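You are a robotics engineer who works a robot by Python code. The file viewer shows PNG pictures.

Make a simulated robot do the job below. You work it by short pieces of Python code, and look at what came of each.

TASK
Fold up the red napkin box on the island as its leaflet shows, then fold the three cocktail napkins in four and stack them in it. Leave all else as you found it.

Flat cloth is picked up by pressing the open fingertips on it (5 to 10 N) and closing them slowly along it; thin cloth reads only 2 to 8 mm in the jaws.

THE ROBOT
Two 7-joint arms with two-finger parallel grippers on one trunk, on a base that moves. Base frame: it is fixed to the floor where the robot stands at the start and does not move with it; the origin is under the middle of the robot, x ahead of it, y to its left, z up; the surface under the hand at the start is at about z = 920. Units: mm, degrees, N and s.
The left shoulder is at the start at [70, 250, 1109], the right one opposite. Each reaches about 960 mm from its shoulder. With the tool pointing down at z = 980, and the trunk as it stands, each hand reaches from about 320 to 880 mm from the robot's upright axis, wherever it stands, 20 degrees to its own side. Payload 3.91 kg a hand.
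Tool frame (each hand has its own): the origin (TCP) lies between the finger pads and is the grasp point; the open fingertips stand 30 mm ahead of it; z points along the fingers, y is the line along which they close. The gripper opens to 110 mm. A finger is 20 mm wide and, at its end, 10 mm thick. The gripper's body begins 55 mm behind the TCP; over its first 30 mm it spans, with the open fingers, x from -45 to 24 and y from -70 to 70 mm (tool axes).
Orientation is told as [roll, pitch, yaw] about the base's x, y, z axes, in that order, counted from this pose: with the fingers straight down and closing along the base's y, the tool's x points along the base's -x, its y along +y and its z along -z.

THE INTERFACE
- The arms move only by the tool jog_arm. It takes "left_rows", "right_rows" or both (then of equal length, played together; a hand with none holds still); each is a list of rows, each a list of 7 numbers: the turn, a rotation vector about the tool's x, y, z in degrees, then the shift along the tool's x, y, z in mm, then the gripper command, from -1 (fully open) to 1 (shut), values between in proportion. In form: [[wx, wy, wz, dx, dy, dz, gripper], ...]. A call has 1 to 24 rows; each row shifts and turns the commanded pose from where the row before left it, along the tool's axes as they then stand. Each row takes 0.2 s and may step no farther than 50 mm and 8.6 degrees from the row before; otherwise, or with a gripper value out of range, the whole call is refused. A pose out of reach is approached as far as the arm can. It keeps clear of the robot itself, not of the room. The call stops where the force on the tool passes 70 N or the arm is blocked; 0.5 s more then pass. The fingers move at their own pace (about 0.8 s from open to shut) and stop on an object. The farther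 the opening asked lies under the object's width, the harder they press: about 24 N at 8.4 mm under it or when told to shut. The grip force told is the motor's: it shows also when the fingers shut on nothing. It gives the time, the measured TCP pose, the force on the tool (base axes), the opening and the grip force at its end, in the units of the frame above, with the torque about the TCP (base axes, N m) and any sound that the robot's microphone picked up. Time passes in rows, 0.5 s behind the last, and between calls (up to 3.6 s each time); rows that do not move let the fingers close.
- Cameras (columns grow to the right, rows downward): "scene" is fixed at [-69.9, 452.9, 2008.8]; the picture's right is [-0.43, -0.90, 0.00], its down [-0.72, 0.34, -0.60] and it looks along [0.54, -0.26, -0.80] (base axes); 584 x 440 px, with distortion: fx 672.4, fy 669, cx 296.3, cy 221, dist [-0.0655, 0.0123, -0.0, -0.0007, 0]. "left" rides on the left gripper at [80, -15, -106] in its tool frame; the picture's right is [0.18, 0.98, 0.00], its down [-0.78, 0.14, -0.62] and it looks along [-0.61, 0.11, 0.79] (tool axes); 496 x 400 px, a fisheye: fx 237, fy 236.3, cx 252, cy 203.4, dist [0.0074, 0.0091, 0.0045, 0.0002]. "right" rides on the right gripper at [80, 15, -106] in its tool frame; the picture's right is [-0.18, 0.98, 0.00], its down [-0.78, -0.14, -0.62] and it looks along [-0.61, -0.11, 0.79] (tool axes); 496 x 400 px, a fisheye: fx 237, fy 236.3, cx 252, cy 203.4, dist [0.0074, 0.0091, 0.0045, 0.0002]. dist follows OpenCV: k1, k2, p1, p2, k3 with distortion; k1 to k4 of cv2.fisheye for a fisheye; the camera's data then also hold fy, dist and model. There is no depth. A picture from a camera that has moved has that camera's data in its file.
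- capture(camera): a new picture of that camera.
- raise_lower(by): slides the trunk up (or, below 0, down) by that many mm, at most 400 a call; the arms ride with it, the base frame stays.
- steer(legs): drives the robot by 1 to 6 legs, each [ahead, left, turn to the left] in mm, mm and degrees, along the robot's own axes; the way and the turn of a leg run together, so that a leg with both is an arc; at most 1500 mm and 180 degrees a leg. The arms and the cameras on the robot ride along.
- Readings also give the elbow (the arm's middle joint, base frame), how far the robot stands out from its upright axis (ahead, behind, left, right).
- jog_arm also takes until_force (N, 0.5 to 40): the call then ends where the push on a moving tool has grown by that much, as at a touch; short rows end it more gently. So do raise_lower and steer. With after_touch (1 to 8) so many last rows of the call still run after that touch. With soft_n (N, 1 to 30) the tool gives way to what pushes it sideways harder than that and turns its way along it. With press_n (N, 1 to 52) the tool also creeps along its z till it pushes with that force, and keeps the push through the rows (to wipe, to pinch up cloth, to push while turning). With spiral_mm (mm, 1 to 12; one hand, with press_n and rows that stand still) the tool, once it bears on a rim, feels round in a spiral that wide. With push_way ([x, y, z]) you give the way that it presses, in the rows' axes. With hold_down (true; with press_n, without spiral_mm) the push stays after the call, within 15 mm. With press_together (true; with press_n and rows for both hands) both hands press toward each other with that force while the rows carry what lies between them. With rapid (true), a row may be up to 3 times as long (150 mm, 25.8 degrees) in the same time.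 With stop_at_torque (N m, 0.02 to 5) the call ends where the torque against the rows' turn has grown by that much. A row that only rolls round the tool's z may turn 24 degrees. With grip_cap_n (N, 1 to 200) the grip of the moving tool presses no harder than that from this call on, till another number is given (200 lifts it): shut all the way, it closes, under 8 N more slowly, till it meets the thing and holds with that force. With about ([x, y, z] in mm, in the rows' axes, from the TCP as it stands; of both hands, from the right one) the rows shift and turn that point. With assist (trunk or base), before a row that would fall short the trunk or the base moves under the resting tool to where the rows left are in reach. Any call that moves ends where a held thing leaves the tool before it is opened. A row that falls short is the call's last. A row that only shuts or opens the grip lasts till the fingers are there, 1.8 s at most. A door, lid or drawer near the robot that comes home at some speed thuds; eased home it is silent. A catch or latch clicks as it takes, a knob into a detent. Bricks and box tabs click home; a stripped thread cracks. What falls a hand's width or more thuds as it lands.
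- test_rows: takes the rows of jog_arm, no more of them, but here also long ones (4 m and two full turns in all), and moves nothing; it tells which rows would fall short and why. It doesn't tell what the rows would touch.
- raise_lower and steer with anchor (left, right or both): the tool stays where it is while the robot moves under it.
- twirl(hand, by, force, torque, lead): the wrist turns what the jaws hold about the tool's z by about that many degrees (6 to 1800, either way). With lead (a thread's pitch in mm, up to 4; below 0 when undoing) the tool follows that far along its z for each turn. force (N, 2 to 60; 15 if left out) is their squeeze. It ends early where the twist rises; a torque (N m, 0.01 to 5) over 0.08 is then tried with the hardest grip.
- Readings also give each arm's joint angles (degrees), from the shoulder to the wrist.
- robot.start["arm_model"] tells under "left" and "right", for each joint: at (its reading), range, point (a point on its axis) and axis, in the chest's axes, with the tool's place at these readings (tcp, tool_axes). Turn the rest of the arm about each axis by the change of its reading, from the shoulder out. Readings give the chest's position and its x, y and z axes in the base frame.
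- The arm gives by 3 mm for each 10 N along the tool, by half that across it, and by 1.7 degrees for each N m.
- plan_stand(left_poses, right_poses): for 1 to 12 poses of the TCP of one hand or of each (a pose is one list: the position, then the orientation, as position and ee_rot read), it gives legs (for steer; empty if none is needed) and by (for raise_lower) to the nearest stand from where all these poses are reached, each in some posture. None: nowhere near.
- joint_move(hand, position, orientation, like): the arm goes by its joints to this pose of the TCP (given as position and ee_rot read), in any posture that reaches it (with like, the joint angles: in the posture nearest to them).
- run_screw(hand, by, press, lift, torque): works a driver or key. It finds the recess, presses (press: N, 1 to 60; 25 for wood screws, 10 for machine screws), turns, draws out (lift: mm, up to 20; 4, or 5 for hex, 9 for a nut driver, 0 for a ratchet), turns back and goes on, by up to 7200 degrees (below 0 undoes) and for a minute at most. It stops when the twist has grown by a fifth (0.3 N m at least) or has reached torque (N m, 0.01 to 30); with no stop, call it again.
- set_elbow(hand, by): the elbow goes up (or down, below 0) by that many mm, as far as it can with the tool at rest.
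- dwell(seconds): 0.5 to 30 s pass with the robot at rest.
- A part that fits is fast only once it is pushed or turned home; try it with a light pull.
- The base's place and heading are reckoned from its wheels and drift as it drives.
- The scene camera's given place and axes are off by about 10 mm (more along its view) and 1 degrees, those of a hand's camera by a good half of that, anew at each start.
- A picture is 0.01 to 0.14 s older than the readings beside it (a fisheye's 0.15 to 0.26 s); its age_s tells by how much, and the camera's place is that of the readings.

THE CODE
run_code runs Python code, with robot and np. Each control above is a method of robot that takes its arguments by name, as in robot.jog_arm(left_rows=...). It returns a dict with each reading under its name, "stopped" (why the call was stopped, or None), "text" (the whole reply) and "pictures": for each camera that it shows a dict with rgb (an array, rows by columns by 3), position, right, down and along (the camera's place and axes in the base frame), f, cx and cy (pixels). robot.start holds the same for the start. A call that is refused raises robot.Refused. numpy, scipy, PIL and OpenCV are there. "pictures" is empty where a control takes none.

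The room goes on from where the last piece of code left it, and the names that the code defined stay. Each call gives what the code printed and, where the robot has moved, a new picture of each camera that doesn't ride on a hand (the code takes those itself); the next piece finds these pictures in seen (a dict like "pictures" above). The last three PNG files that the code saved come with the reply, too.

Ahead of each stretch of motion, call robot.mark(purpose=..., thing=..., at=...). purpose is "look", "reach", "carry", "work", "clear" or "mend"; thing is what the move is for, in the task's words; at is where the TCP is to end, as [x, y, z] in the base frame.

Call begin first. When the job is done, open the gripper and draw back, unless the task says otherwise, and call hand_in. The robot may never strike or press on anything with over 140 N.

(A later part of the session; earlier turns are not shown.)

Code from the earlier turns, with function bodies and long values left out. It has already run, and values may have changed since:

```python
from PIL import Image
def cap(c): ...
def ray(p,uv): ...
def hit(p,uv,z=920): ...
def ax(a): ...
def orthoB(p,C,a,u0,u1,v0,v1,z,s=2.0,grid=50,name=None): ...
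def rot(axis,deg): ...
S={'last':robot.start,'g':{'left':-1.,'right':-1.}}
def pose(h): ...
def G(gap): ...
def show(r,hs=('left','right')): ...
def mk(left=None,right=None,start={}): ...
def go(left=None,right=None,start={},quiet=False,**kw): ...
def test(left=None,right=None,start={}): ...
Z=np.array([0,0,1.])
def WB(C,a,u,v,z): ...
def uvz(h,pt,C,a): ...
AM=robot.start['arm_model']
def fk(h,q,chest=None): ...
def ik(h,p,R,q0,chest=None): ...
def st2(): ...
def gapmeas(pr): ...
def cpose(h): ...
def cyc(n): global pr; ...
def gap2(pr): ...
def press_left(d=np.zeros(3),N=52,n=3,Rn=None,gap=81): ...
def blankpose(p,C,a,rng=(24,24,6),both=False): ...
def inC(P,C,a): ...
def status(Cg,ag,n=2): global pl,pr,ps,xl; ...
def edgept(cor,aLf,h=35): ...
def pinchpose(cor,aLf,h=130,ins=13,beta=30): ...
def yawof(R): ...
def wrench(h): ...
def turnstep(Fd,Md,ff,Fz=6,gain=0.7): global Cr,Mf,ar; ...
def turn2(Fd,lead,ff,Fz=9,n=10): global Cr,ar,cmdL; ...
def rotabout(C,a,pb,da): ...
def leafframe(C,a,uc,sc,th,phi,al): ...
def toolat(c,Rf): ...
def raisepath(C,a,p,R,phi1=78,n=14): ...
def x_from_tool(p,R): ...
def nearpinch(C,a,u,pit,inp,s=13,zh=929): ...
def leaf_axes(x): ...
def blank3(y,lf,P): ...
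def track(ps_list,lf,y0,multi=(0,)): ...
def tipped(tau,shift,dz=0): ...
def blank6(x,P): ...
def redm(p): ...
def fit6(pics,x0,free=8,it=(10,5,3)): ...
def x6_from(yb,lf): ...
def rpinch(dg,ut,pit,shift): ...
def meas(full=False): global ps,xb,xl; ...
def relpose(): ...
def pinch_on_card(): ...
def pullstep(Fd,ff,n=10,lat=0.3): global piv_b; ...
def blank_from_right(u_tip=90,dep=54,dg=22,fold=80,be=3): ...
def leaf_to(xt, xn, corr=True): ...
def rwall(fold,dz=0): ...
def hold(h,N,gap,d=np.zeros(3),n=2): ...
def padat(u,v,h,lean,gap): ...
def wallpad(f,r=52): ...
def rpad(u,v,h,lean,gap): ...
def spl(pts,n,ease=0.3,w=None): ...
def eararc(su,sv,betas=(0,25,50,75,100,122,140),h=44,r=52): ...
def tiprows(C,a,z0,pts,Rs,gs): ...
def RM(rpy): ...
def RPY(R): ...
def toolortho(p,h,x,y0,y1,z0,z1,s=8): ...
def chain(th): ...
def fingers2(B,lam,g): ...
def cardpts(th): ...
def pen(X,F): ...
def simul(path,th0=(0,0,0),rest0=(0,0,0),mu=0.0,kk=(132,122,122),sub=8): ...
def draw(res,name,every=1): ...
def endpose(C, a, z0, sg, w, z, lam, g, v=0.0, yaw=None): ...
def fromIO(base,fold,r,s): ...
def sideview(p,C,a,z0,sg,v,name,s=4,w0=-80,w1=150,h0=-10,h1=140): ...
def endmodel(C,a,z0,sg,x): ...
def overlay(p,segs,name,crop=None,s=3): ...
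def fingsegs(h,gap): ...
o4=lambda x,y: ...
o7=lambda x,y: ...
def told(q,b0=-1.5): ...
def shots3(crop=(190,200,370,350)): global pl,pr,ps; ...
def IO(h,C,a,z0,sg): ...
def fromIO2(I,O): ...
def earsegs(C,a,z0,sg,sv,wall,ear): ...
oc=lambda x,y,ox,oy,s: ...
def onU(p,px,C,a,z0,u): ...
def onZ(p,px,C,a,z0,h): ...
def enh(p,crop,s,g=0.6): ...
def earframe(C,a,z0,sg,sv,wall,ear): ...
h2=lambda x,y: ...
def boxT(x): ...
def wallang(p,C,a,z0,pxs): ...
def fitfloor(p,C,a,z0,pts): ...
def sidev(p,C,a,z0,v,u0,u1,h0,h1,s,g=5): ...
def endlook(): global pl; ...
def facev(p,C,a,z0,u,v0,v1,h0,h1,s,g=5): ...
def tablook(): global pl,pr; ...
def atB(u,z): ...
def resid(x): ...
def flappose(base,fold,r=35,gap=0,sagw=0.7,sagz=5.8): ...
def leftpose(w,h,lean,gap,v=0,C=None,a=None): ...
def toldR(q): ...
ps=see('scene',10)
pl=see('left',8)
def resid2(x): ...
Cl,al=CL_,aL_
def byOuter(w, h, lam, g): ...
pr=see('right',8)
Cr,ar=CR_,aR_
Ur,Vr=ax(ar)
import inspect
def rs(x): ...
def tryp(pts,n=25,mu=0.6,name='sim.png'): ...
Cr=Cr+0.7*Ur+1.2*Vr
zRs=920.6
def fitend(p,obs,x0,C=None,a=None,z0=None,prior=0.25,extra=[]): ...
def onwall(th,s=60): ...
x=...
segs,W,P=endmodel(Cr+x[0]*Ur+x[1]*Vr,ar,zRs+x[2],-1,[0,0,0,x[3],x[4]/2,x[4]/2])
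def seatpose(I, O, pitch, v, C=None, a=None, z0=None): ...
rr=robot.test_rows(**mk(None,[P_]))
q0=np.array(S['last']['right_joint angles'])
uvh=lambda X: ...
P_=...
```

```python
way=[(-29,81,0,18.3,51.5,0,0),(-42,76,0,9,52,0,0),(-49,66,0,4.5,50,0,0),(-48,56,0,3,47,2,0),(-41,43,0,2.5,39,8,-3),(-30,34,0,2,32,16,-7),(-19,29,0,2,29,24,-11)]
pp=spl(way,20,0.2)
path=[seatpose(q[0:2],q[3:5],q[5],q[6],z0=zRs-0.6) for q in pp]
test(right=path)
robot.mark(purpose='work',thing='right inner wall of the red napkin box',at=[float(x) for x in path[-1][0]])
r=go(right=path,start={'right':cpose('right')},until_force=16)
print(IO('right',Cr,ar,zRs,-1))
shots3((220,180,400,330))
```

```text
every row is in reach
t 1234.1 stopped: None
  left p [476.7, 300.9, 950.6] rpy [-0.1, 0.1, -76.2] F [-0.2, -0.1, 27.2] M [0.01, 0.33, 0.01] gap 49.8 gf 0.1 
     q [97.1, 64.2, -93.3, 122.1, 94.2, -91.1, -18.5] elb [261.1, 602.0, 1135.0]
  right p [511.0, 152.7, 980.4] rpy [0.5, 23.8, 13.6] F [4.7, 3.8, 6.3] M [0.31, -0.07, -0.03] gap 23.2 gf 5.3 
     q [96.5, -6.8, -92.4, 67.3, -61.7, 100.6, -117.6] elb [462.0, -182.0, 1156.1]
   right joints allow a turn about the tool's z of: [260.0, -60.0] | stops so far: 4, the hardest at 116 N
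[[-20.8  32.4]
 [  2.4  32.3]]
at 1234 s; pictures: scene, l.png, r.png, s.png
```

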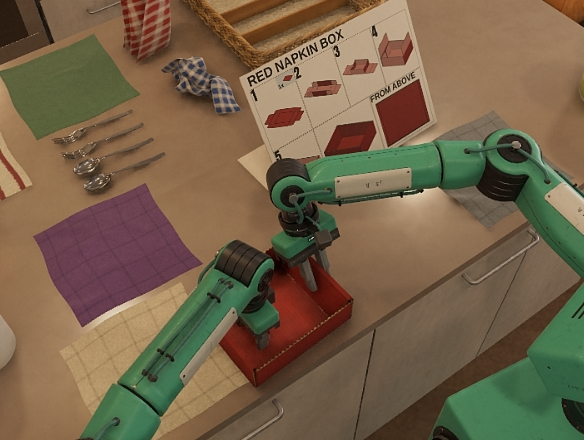

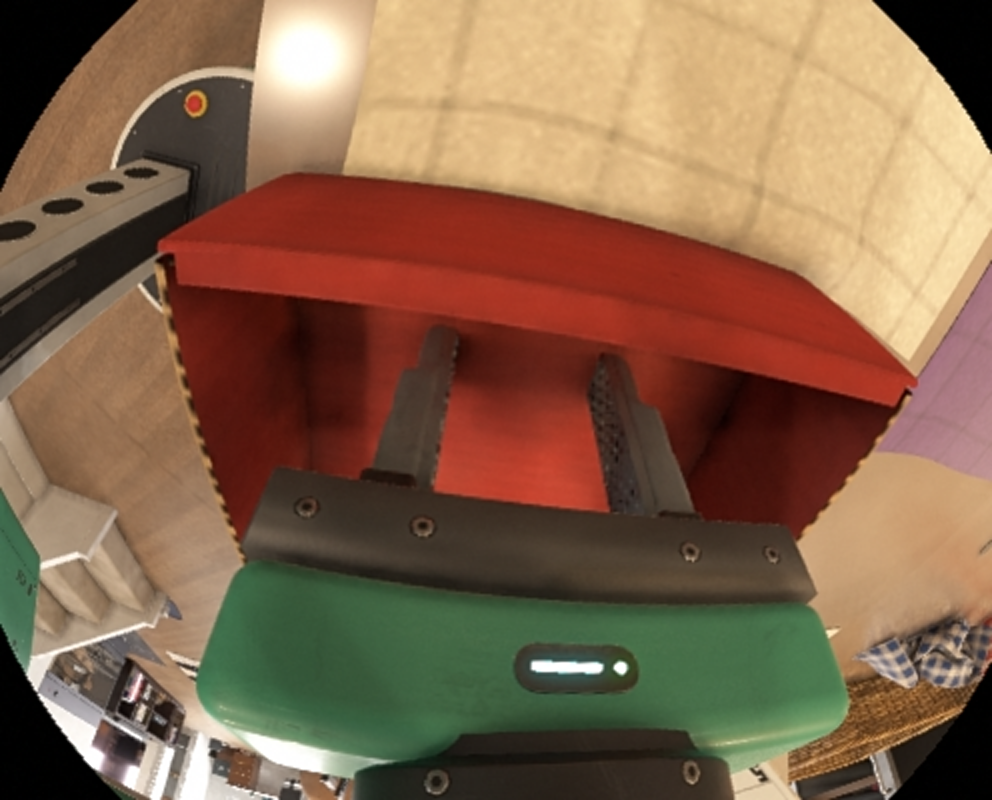

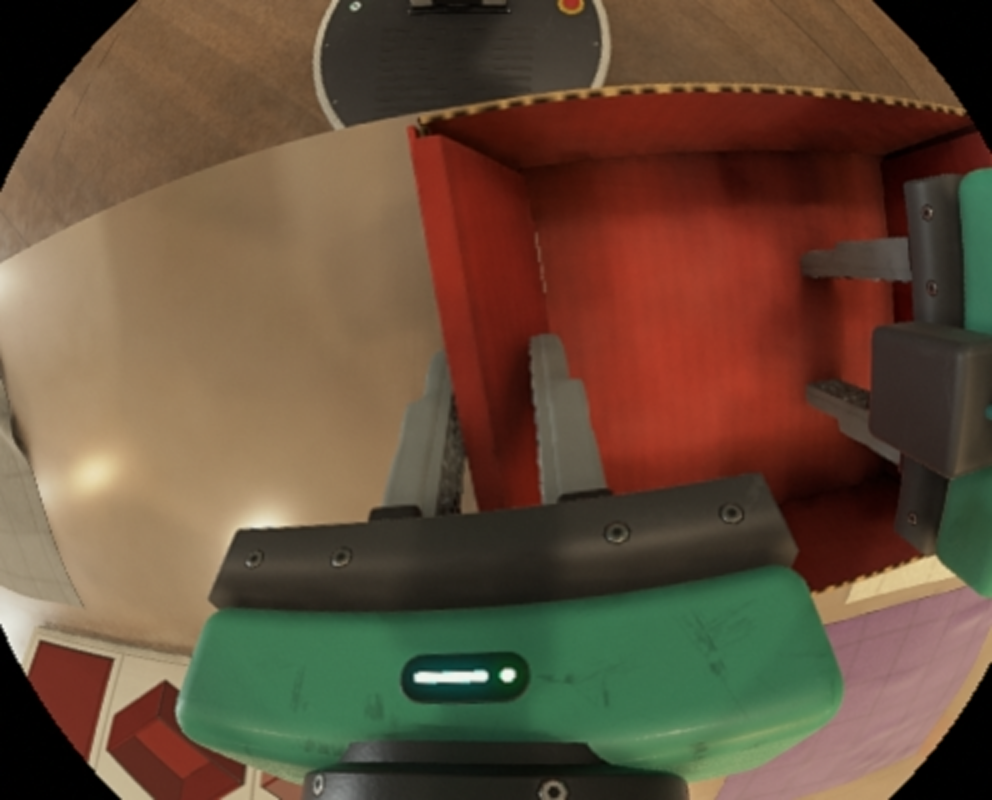

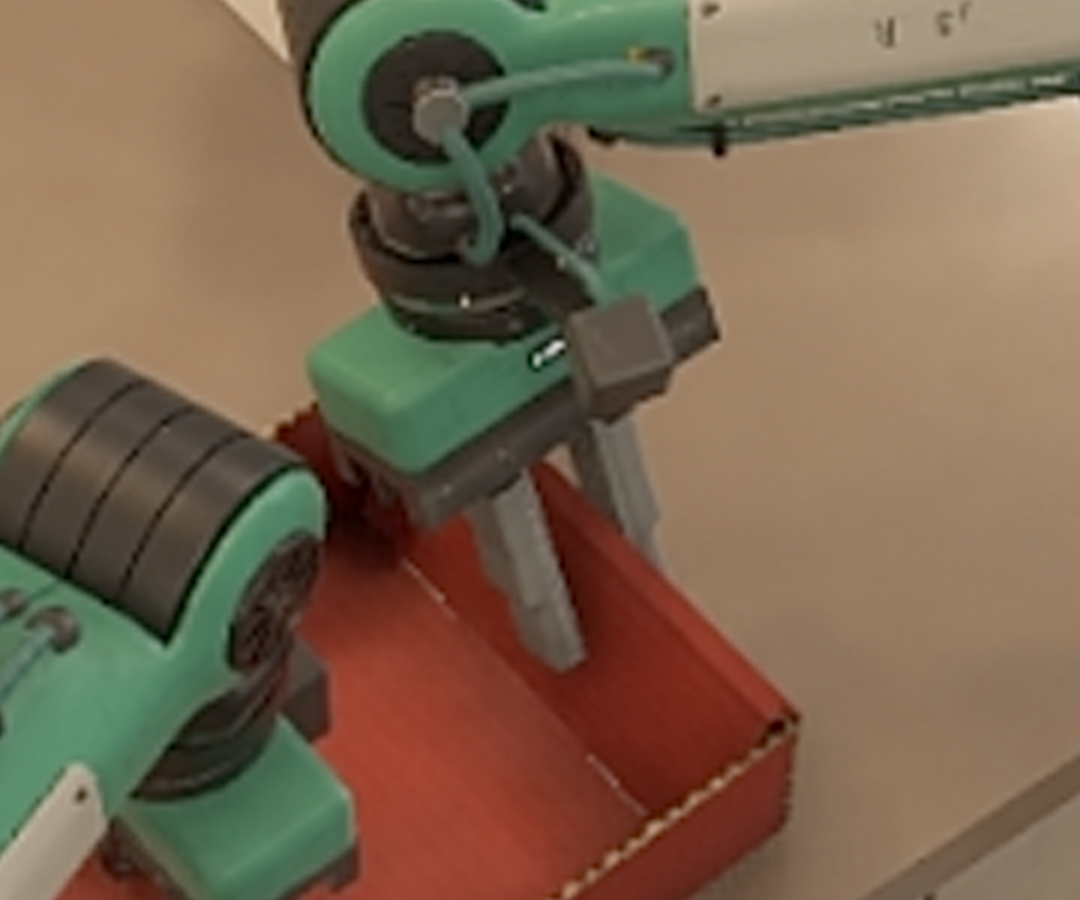

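```python
way=[(-19,29,0,2,29,24,-11),(-13,25,0,1.5,25,27,-12),(-7.5,21,0,1,21,30,-13)]
pp=spl(way,7,0.3)
path=[seatpose(q[0:2],q[3:5],q[5],q[6],z0=zRs-0.6) for q in pp]; path+=[path[-1]]*2
robot.mark(purpose='work',thing='right inner wall of the red napkin box: tabs into their slots',at=[float(x) for x in path[-1][0]])
r=go(right=path,start={'right':cpose('right')},until_force=20)
print(IO('right',Cr,ar,zRs,-1), uvz('right',np.array([-45,0,-55]),Cr,ar)-[0,0,zRs])
shots3((220,180,400,330))
```

```text
t 1236.0 stopped: stopped in row 7 (right hand): the force on the tool changed by as much as was asked; the commanded pose now lies on the row's line, as far along as the tool got
  left p [476.8, 300.8, 950.6] rpy [-0.1, 0.2, -76.2] F [-0.3, 1.6, 26.8] M [0.06, 0.3, 0.0] gap 49.8 gf 0.2 
     q [97.1, 64.2, -93.3, 122.0, 94.2, -91.2, -18.5] elb [261.0, 601.1, 1133.9]
  right p [514.1, 150.8, 980.1] rpy [2.6, 28.2, 14.5] F [-0.4, -0.1, 2.3] M [0.26, 0.18, 0.07] gap 20.6 gf 19.7 
     q [94.9, -7.2, -91.4, 64.0, -59.3, 103.0, -119.7] elb [462.9, -180.0, 1144.9]
   right joints allow a turn about the tool's z of: [260.0, -50.0] | stops so far: 4, the hardest at 116 N | stopped in row 7 (right hand): the force on the tool changed by as much as was asked; the commanded pose now lies on the row's line, as far along as the tool got
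[[-17.8  33.5]
 [  2.8  32.7]] [-101.93   71.13   86.66]
at 1236 s; pictures: scene, l.png, r.png, s.png
```

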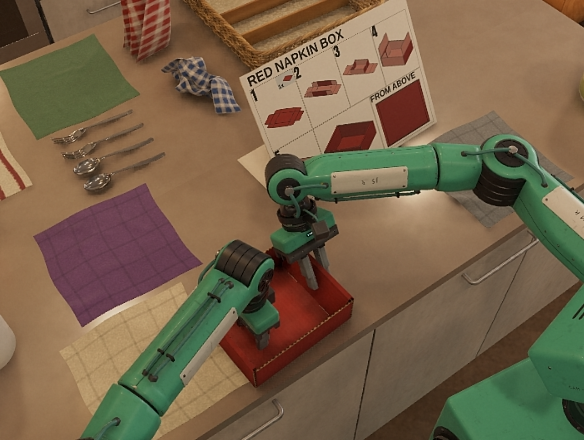

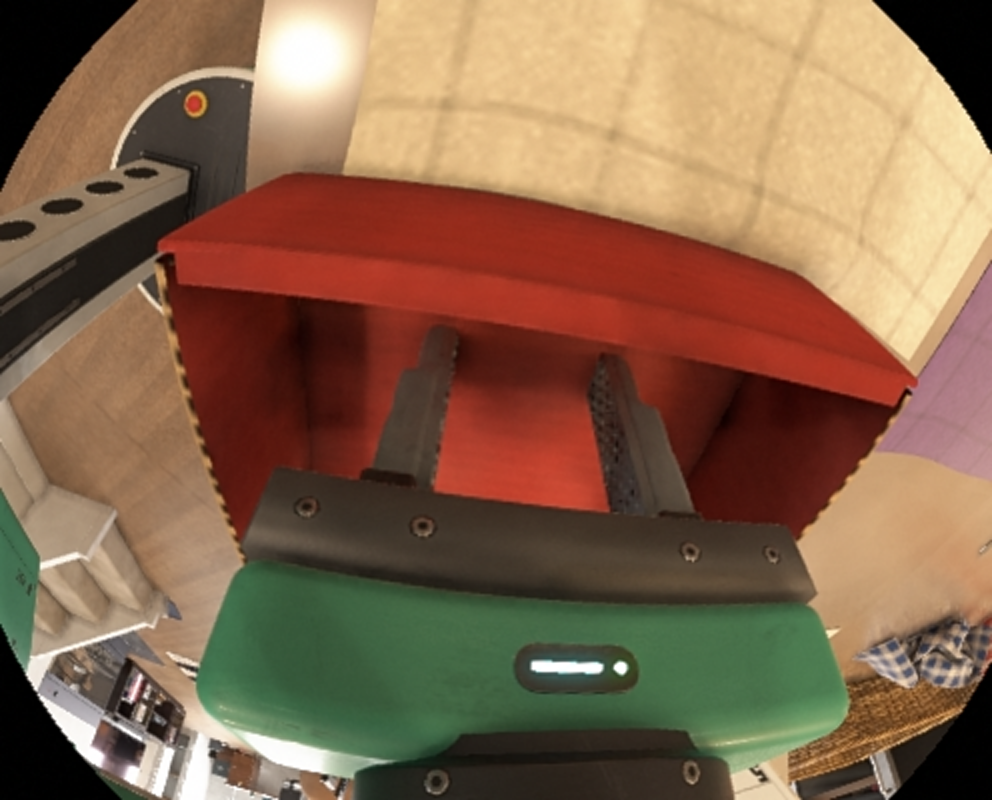

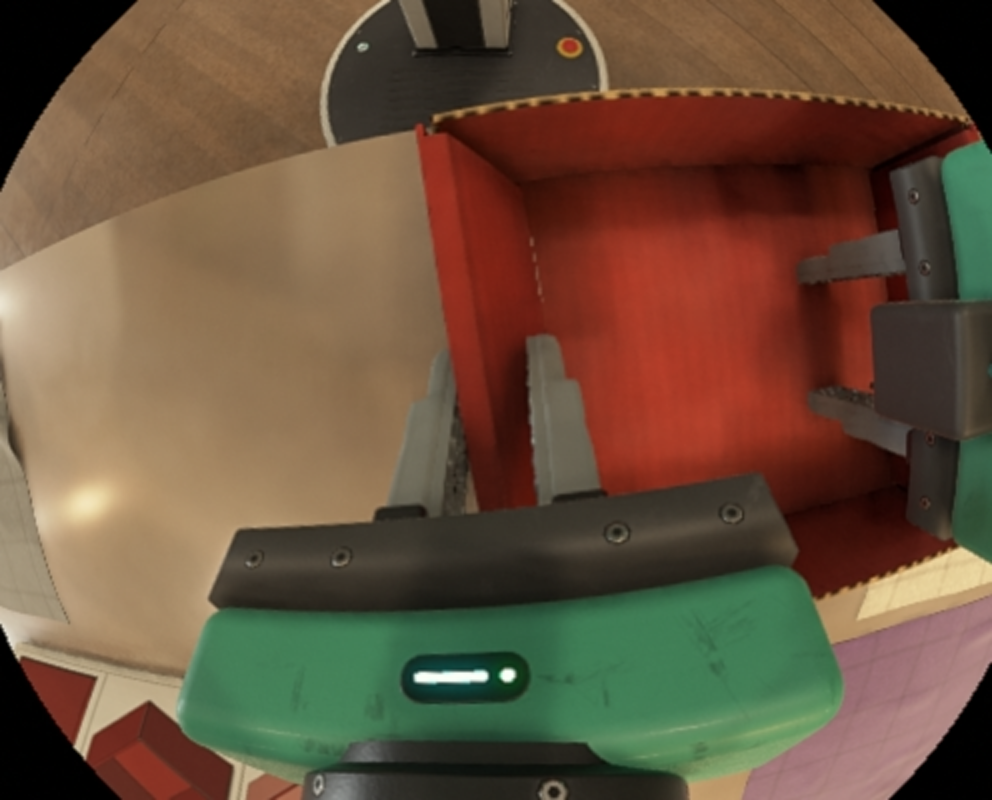

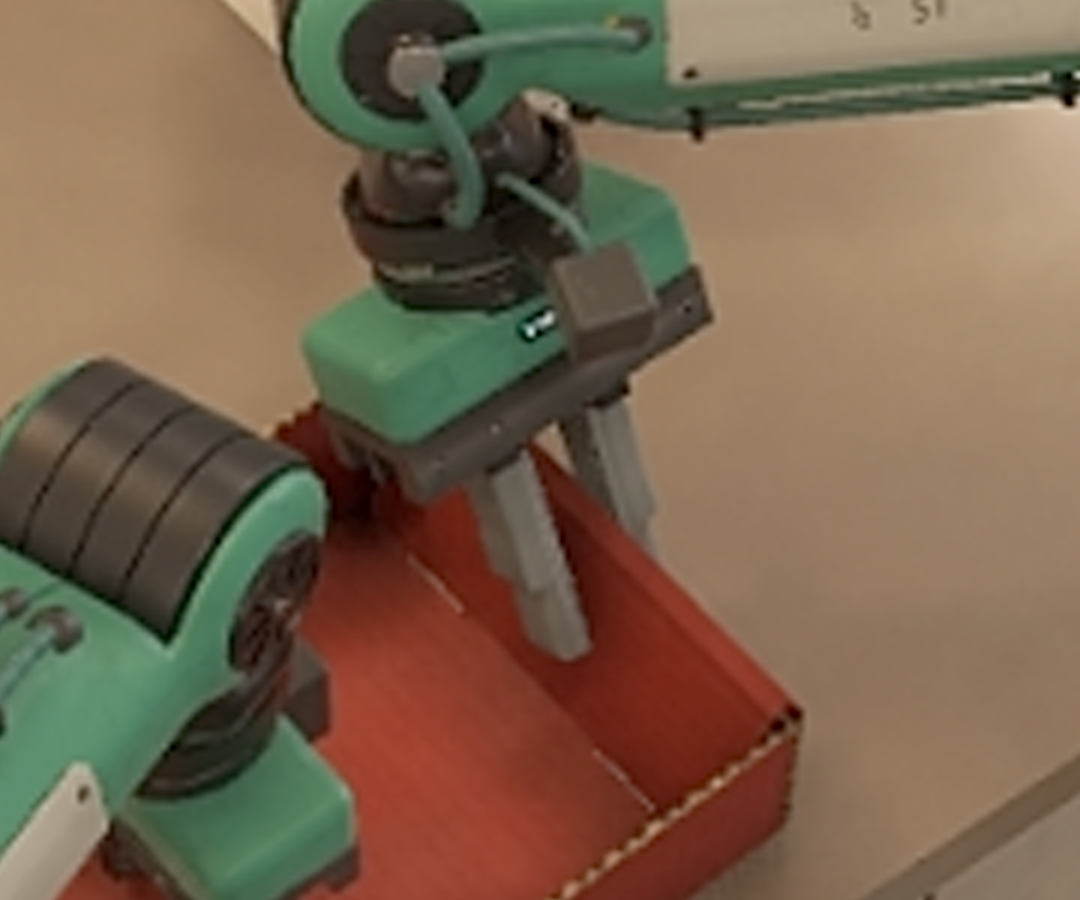

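```python
z0=919.8
seq=[((-22,33.5),(4.5,33)),((-23,31),(6.5,32)),((-24,26),(9.3,29.5)),((-25.8,20.5),(12.3,27)),((-27,17.3),(14,25.7)),((-27,17),(14,25.7))]
e=np.array([41,8.7])/np.hypot(41,8.7)
seq+=[(tuple(np.array([14,25.7])-g*e),(14,25.7)) for g in (38,34,30,26,22,17.5,17.5,17.5)]
path=[seatpose(I,O,28,-13,z0=z0) for I,O in seq]
test(right=path)
r=go(right=path,start={'right':cpose('right')},until_force=25)
print(IO('right',Cr,ar,z0,-1), uvz('right',np.array([-45,0,-55]),Cr,ar)-[0,0,z0])
shots3((220,180,400,330))
```

```text
every row is in reach
t 1239.3 stopped: None
  left p [476.8, 300.8, 950.6] rpy [-0.1, 0.1, -76.2] F [0.6, -0.2, 27.0] M [0.02, 0.3, 0.02] gap 49.8 gf 0.5 
     q [97.1, 64.1, -93.3, 122.0, 94.2, -91.1, -18.4] elb [261.0, 601.1, 1133.9]
  right p [510.3, 146.3, 970.7] rpy [-13.2, 27.3, 6.6] F [-2.5, 5.5, 0.6] M [0.22, 0.17, -0.06] gap 18.9 gf 4.1 
     q [99.3, -12.2, -100.2, 60.9, -57.3, 107.5, -116.4] elb [452.0, -146.0, 1171.0]
   right joints allow a turn about the tool's z of: [180.0, -60.0] | stops so far: 4, the hardest at 116 N
[[-6.9 23. ]
 [11.6 26.9]] [-99.38  66.3   77.84]
at 1239 s; pictures: scene, l.png, r.png, s.png
```

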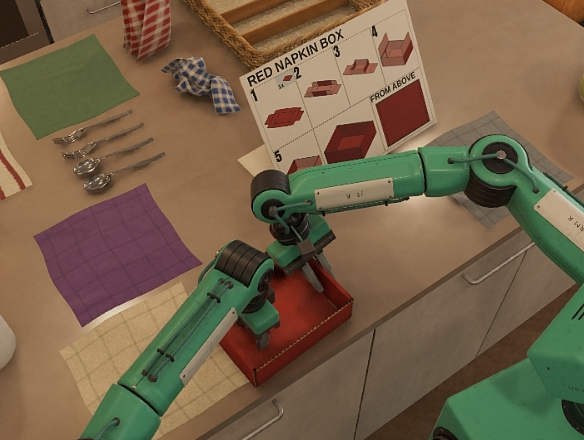

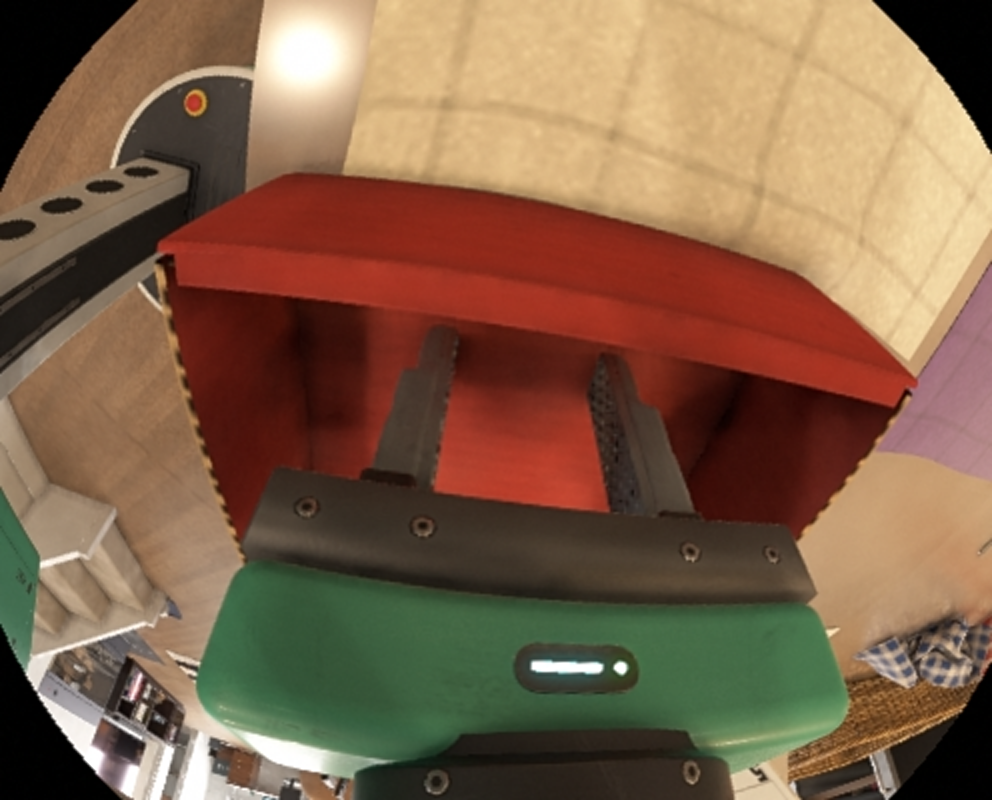

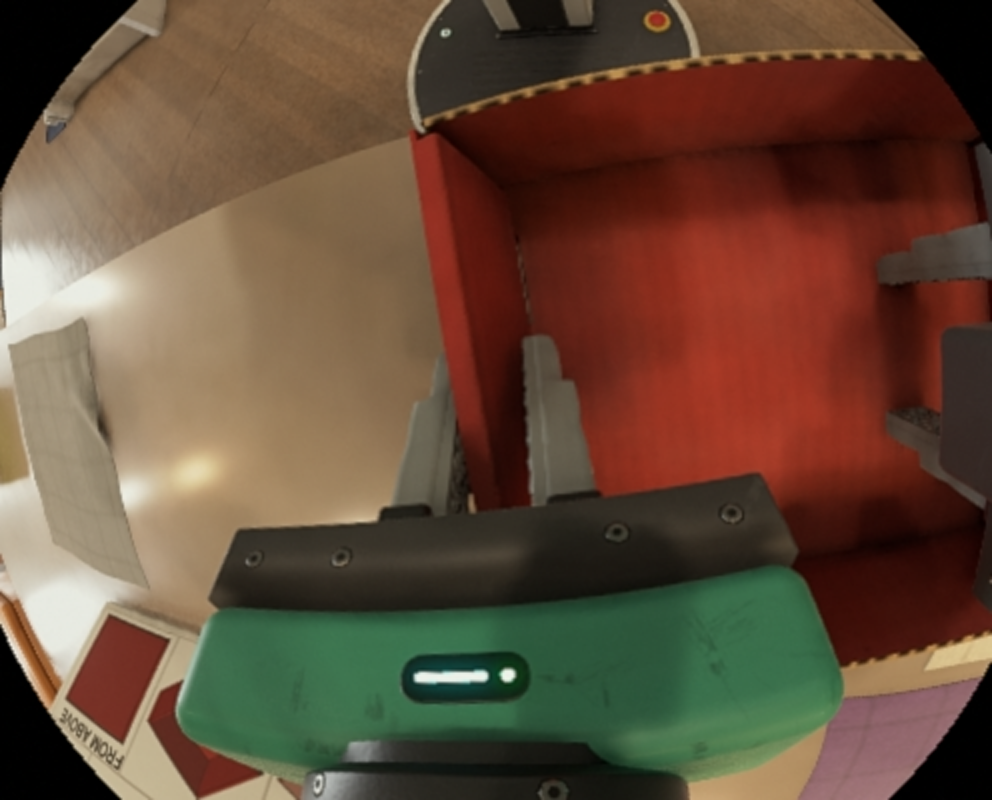

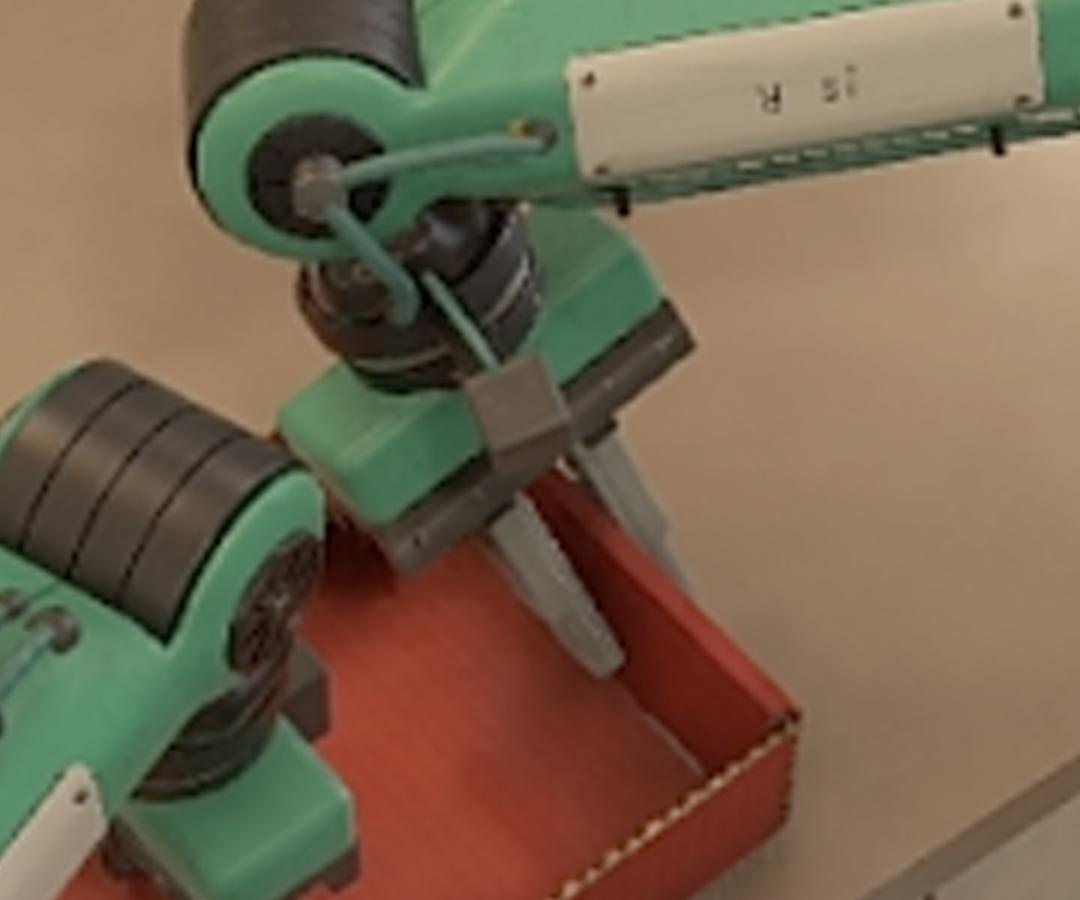

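```python
p,R=pose('right'); pw=[float(v) for v in R.T@np.array([0,0,-1.])]
r=robot.jog_arm(right_rows=[[0,0,0,0,0,0,G(17.5)]]*10,press_n=32,push_way=pw); S['last']=r; show(r)
print(IO('right',Cr,ar,z0,-1), uvz('right',np.array([-45,0,-55]),Cr,ar)-[0,0,z0])
shots3((220,180,400,330))
```

```text
t 1241.8 stopped: None
  left p [476.7, 300.8, 950.6] rpy [0.0, 0.1, -76.2] F [2.3, 0.3, 28.0] M [-0.02, 0.34, -0.02] gap 49.8 gf 0.4 
     q [96.9, 64.1, -93.4, 121.6, 94.1, -91.0, -18.8] elb [261.0, 601.1, 1133.9]
  right p [511.4, 145.5, 955.3] rpy [-12.2, 25.9, 7.2] F [-0.8, 0.7, 31.4] M [0.75, -0.44, -0.03] gap 20.2 gf 6.9 
     q [98.1, -11.9, -100.7, 61.4, -59.2, 105.4, -116.8] elb [454.1, -148.0, 1161.9]
   right joints allow a turn about the tool's z of: [190.0, -50.0] | heard: click, click | stops so far: 4, the hardest at 116 N
[[-6.8  7.2]
 [13.  11. ]] [-100.59   66.45   64.2 ]
at 1242 s; pictures: scene, l.png, r.png, s.png
```

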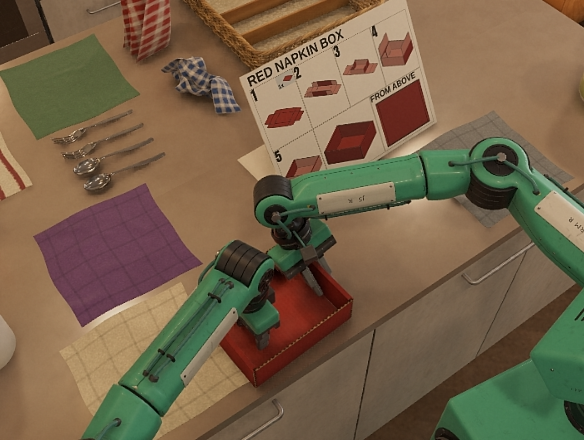

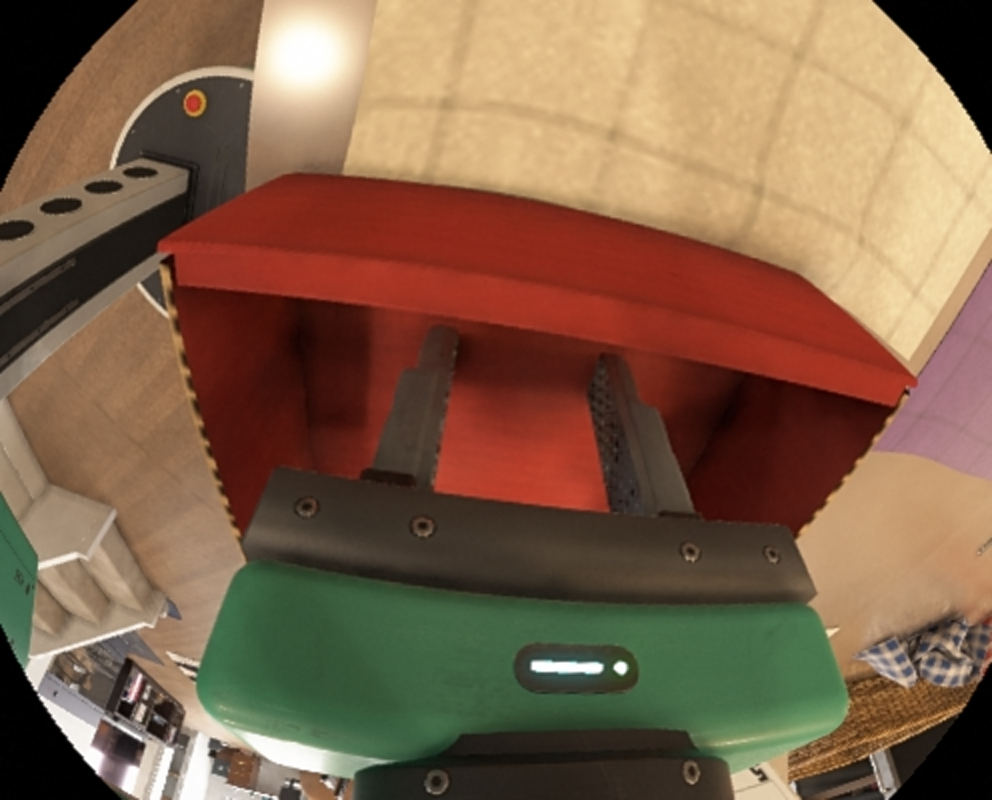

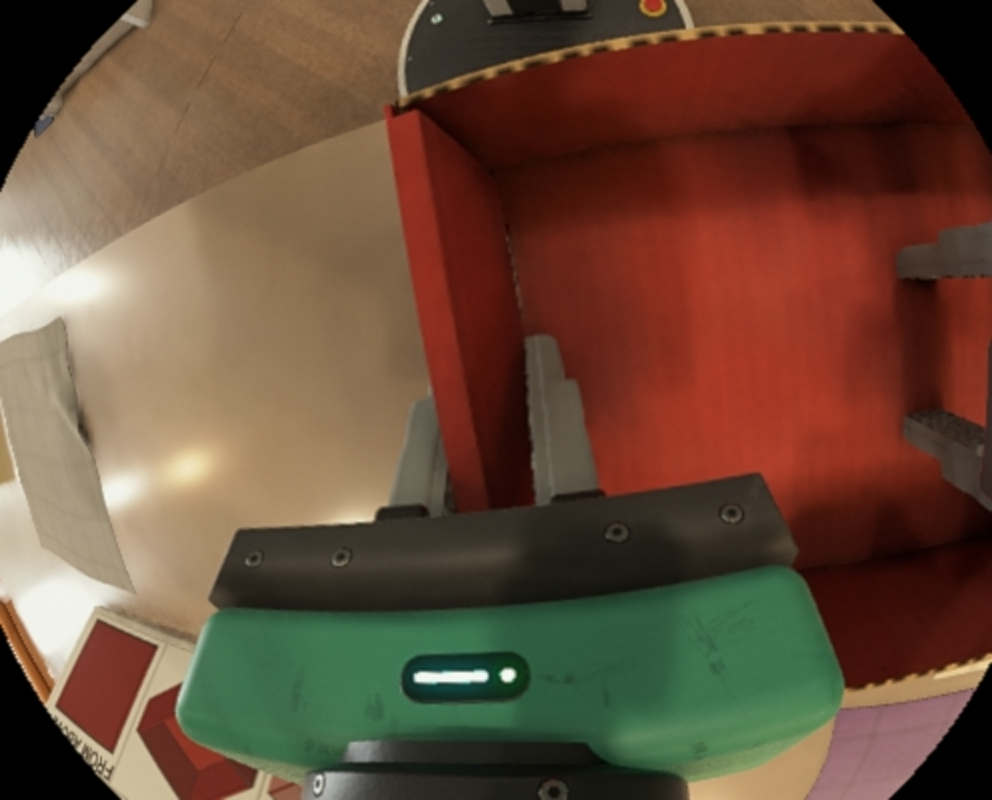

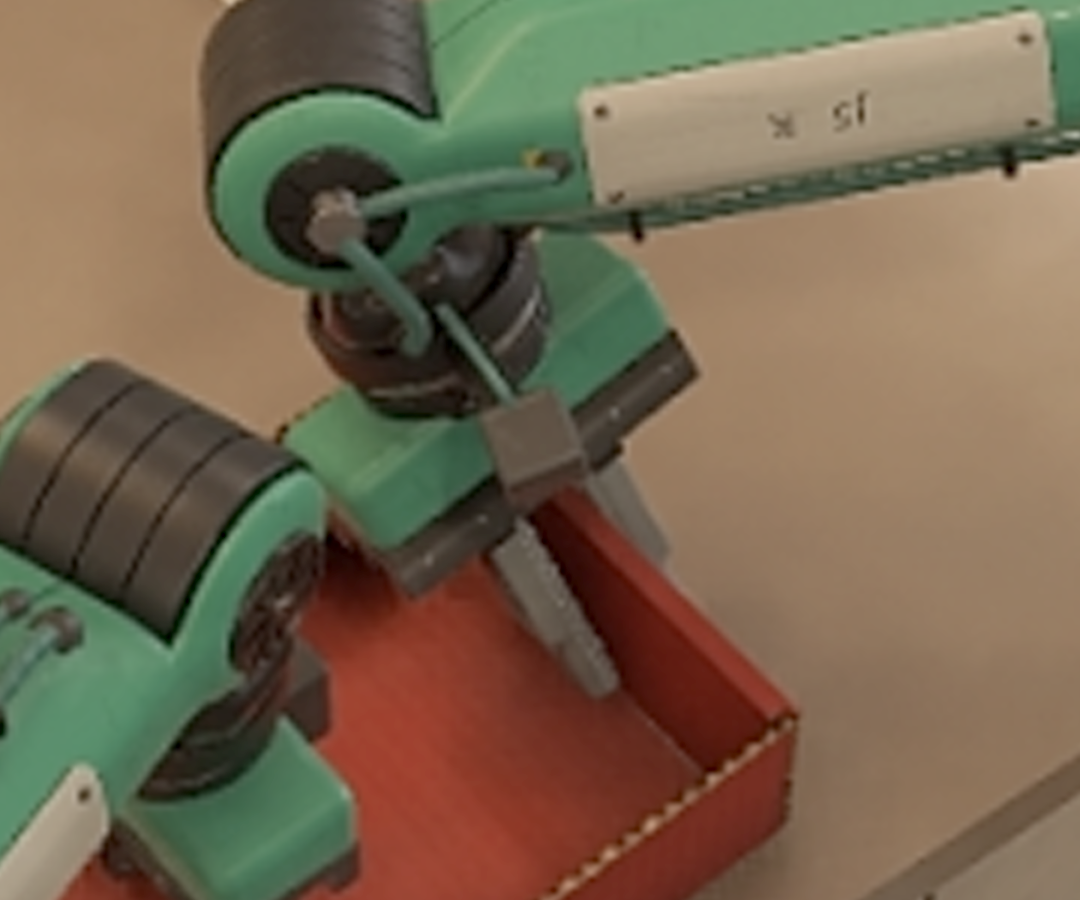

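```python
orthoB(ps,Cr,ar,-850,560,-200,560,918,1.0,50,'o.png')
r=S['last']; print({k:r[k] for k in r if k not in('pictures','text') and not k.startswith(('left_','right_'))})
p0=robot.start['pictures']['scene']
print(list(p0.keys()))
```

```text
{'stopped': None, 't': 1241.8, "right joints allow a turn about the tool's z of": [190.0, -50.0], 'trunk travel left (down, up)': [-547.0, 393.0], 'robot x, y, heading': [3.3, 1.4, 0.2], 'stands out': [650.0, 290.0, 670.0, 320.0], 'chest position': [-0.5, 0.3, 1111.2], 'chest axes': [[1.0, 0.0, 0.0007], [0.0, 1.0, -0.0002], [-0.0007, 0.0002, 1.0]], 'heard': 'click, click', 'stops so far': '4, the hardest at 116 N'}
['position', 'right', 'down', 'along', 'f', 'cx', 'cy', 'fy', 'dist', 'model', 'age_s', 'rgb']
at 1242 s; pictures: o.png
```

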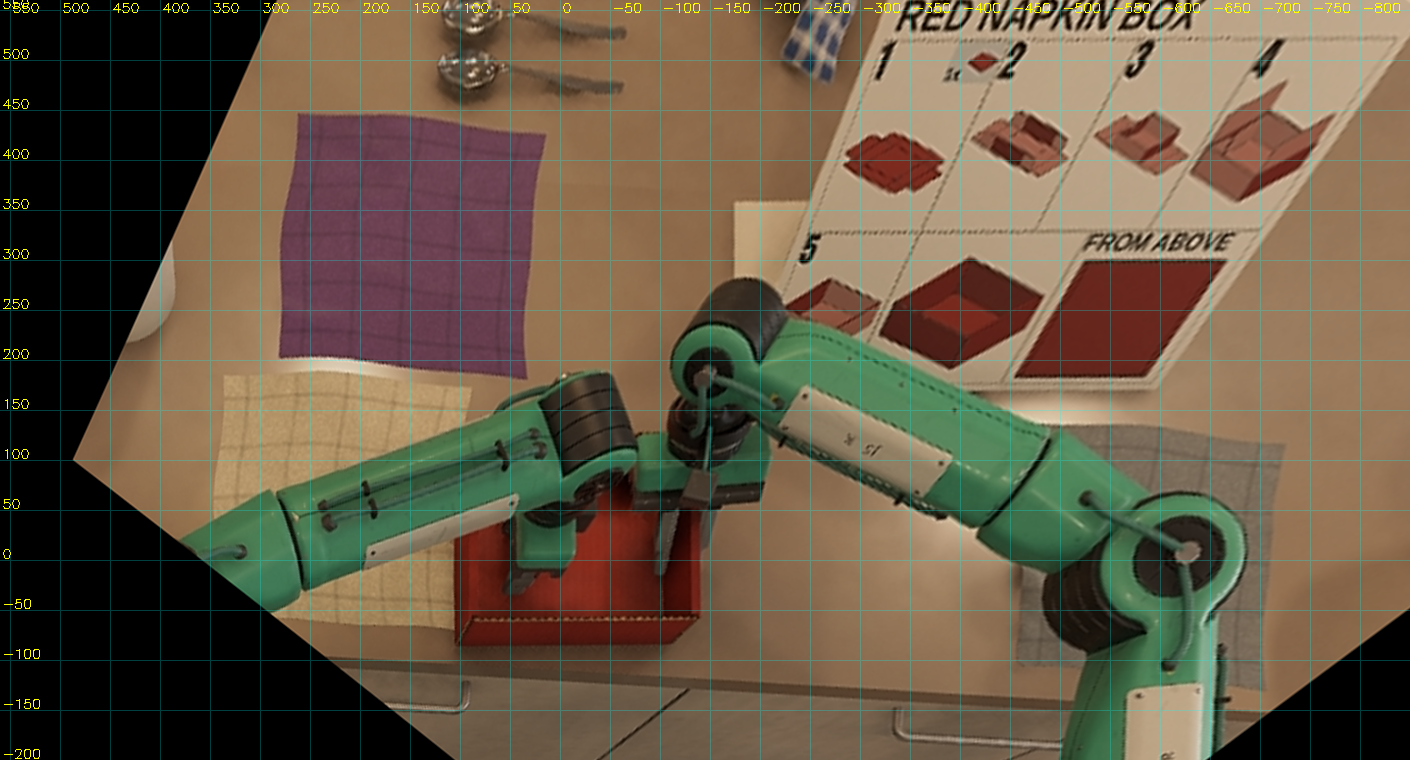

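```python
Image.fromarray(np.hstack([enh(pr,(0,150,90,310),6,0.8),enh(ps,(20,170,220,330),6,0.8)[:, :1000]])).save('o.png')
orthoB(pl,Cl,al,80,400,-120,220,917,3.0,50,'o2.png')
print(AM['left']['range'],AM['right']['range'])
```

```text
[[-66.0, 170.0], [-23.0, 147.0], [-147.0, 147.0], [2.0, 144.0], [-164.0, 164.0], [-115.0, 115.0], [-172.0, 172.0]] [[-66.0, 170.0], [-23.0, 147.0], [-147.0, 147.0], [2.0, 144.0], [-164.0, 164.0], [-115.0, 115.0], [-172.0, 172.0]]
at 1242 s; pictures: o.png, o2.png
```

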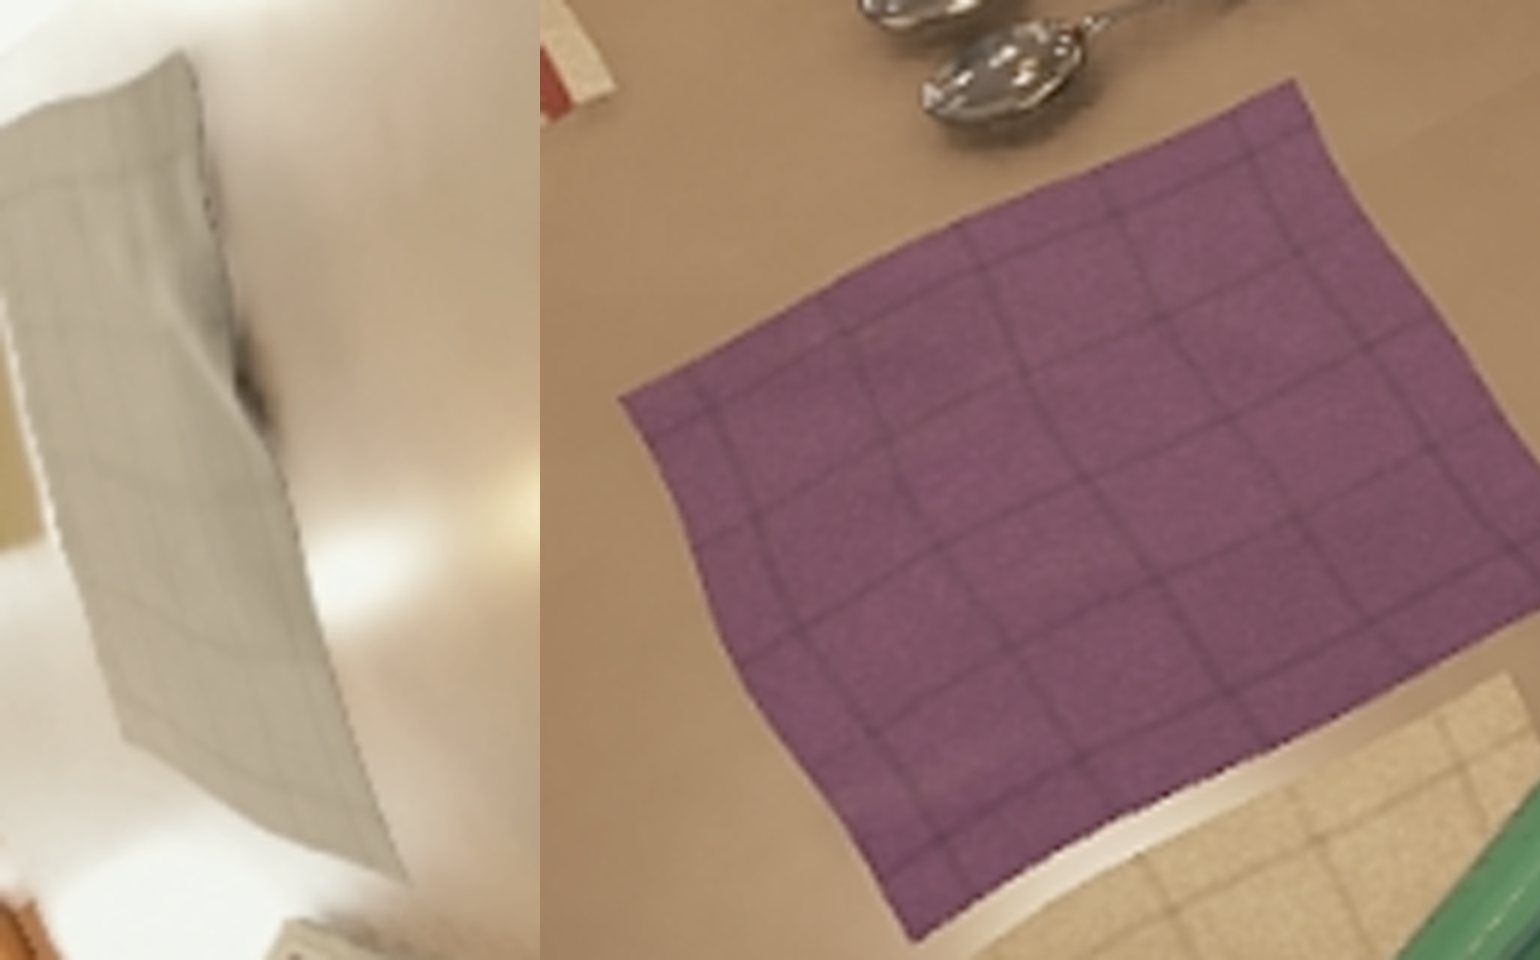

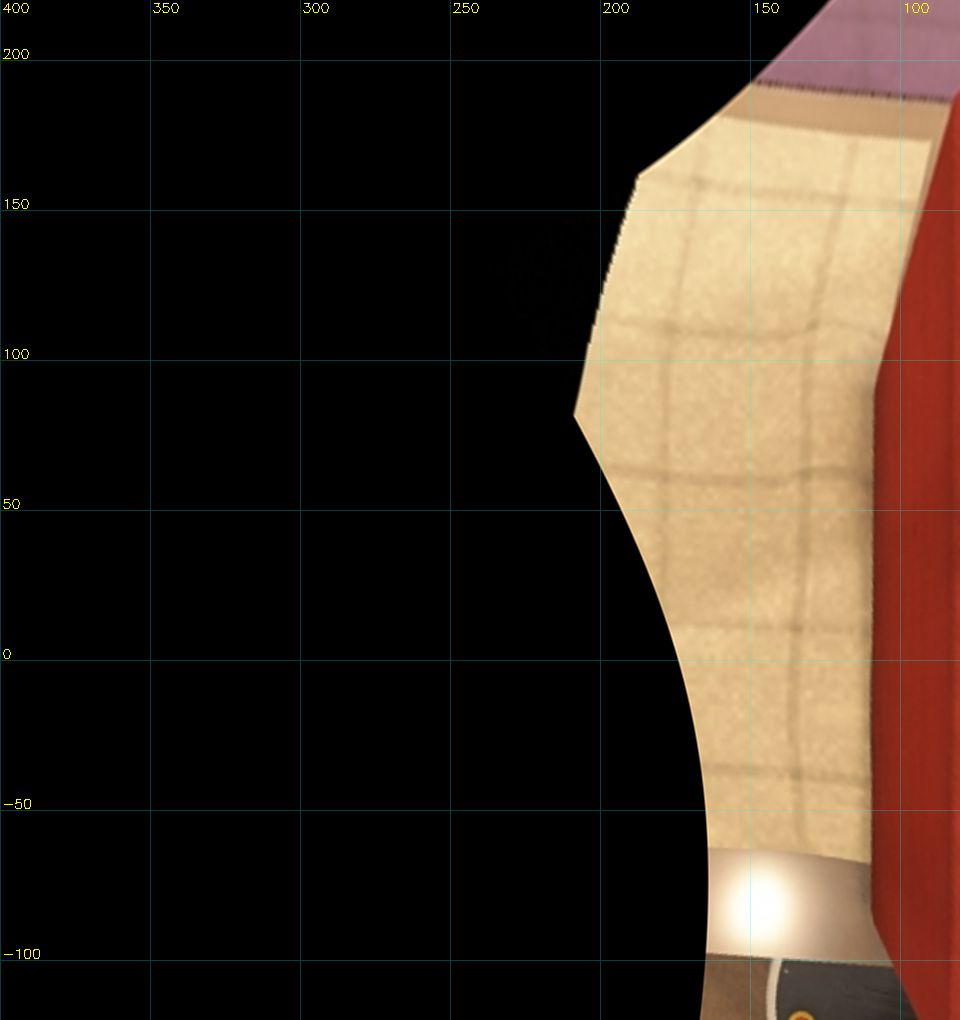

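```python
seq=[((-8.5,12),(14,16.5),26,-13),((-9,20),(13.5,24),23,-12),((-10,28),(12,31),17,-9),((-11,34),(10.5,35.5),10,-5),((-11.5,38),(8.5,38),3,-1),((-10,38),(7,38),0,0),((-7,38),(4,38),0,0),((-4.5,38),(1.5,38),0,0),((-4.5,38),(1.5,38),0,0)]
pathR=[seatpose(I,O,pt,v,z0=z0) for I,O,pt,v in seq]
pL,RL=pose('left'); pc=cpose('left')
hs=[None,None,None,0,12,35,62,85,95]
pathL=[(pc[0],pc[1],G(50)) if h is None else (pL+[0,0,h],RL,G(50 if h<20 else 30)) for h in hs]
robot.mark(purpose='reach',thing='red napkin box, by its end wall',at=[float(v) for v in pathR[-1][0]])
r=go(left=pathL,right=pathR,start={'right':cpose('right'),'left':pc},grip_cap_n=10)
print(IO('right',Cr,ar,z0,-1))
shots3((200,180,380,330))
```

```text
t 1244.1 stopped: None
  left p [479.7, 302.0, 1049.1] rpy [-0.9, 0.0, -76.1] F [0.3, -0.3, -0.6] M [0.04, 0.03, 0.0] gap 29.9 gf 0.0 
     q [105.8, 62.4, -87.7, 118.1, 105.0, -101.0, -18.8] elb [264.9, 595.1, 1168.1]
  right p [509.9, 144.8, 992.9] rpy [-0.1, 0.6, 13.4] F [1.0, -0.9, 1.9] M [0.01, 0.2, 0.01] gap 9.0 gf 11.2 
     q [105.4, -1.2, -96.6, 85.4, -73.7, 84.7, -108.5] elb [455.9, -222.0, 1214.9]
   left joints allow a turn about the tool's z of: [150.0, -190.0] | right joints allow a turn about the tool's z of: [280.0, -60.0] | stops so far: 4, the hardest at 116 N
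[[-6.  43.1]
 [ 3.  43.1]]
at 1244 s; pictures: scene, l.png, r.png, s.png
```

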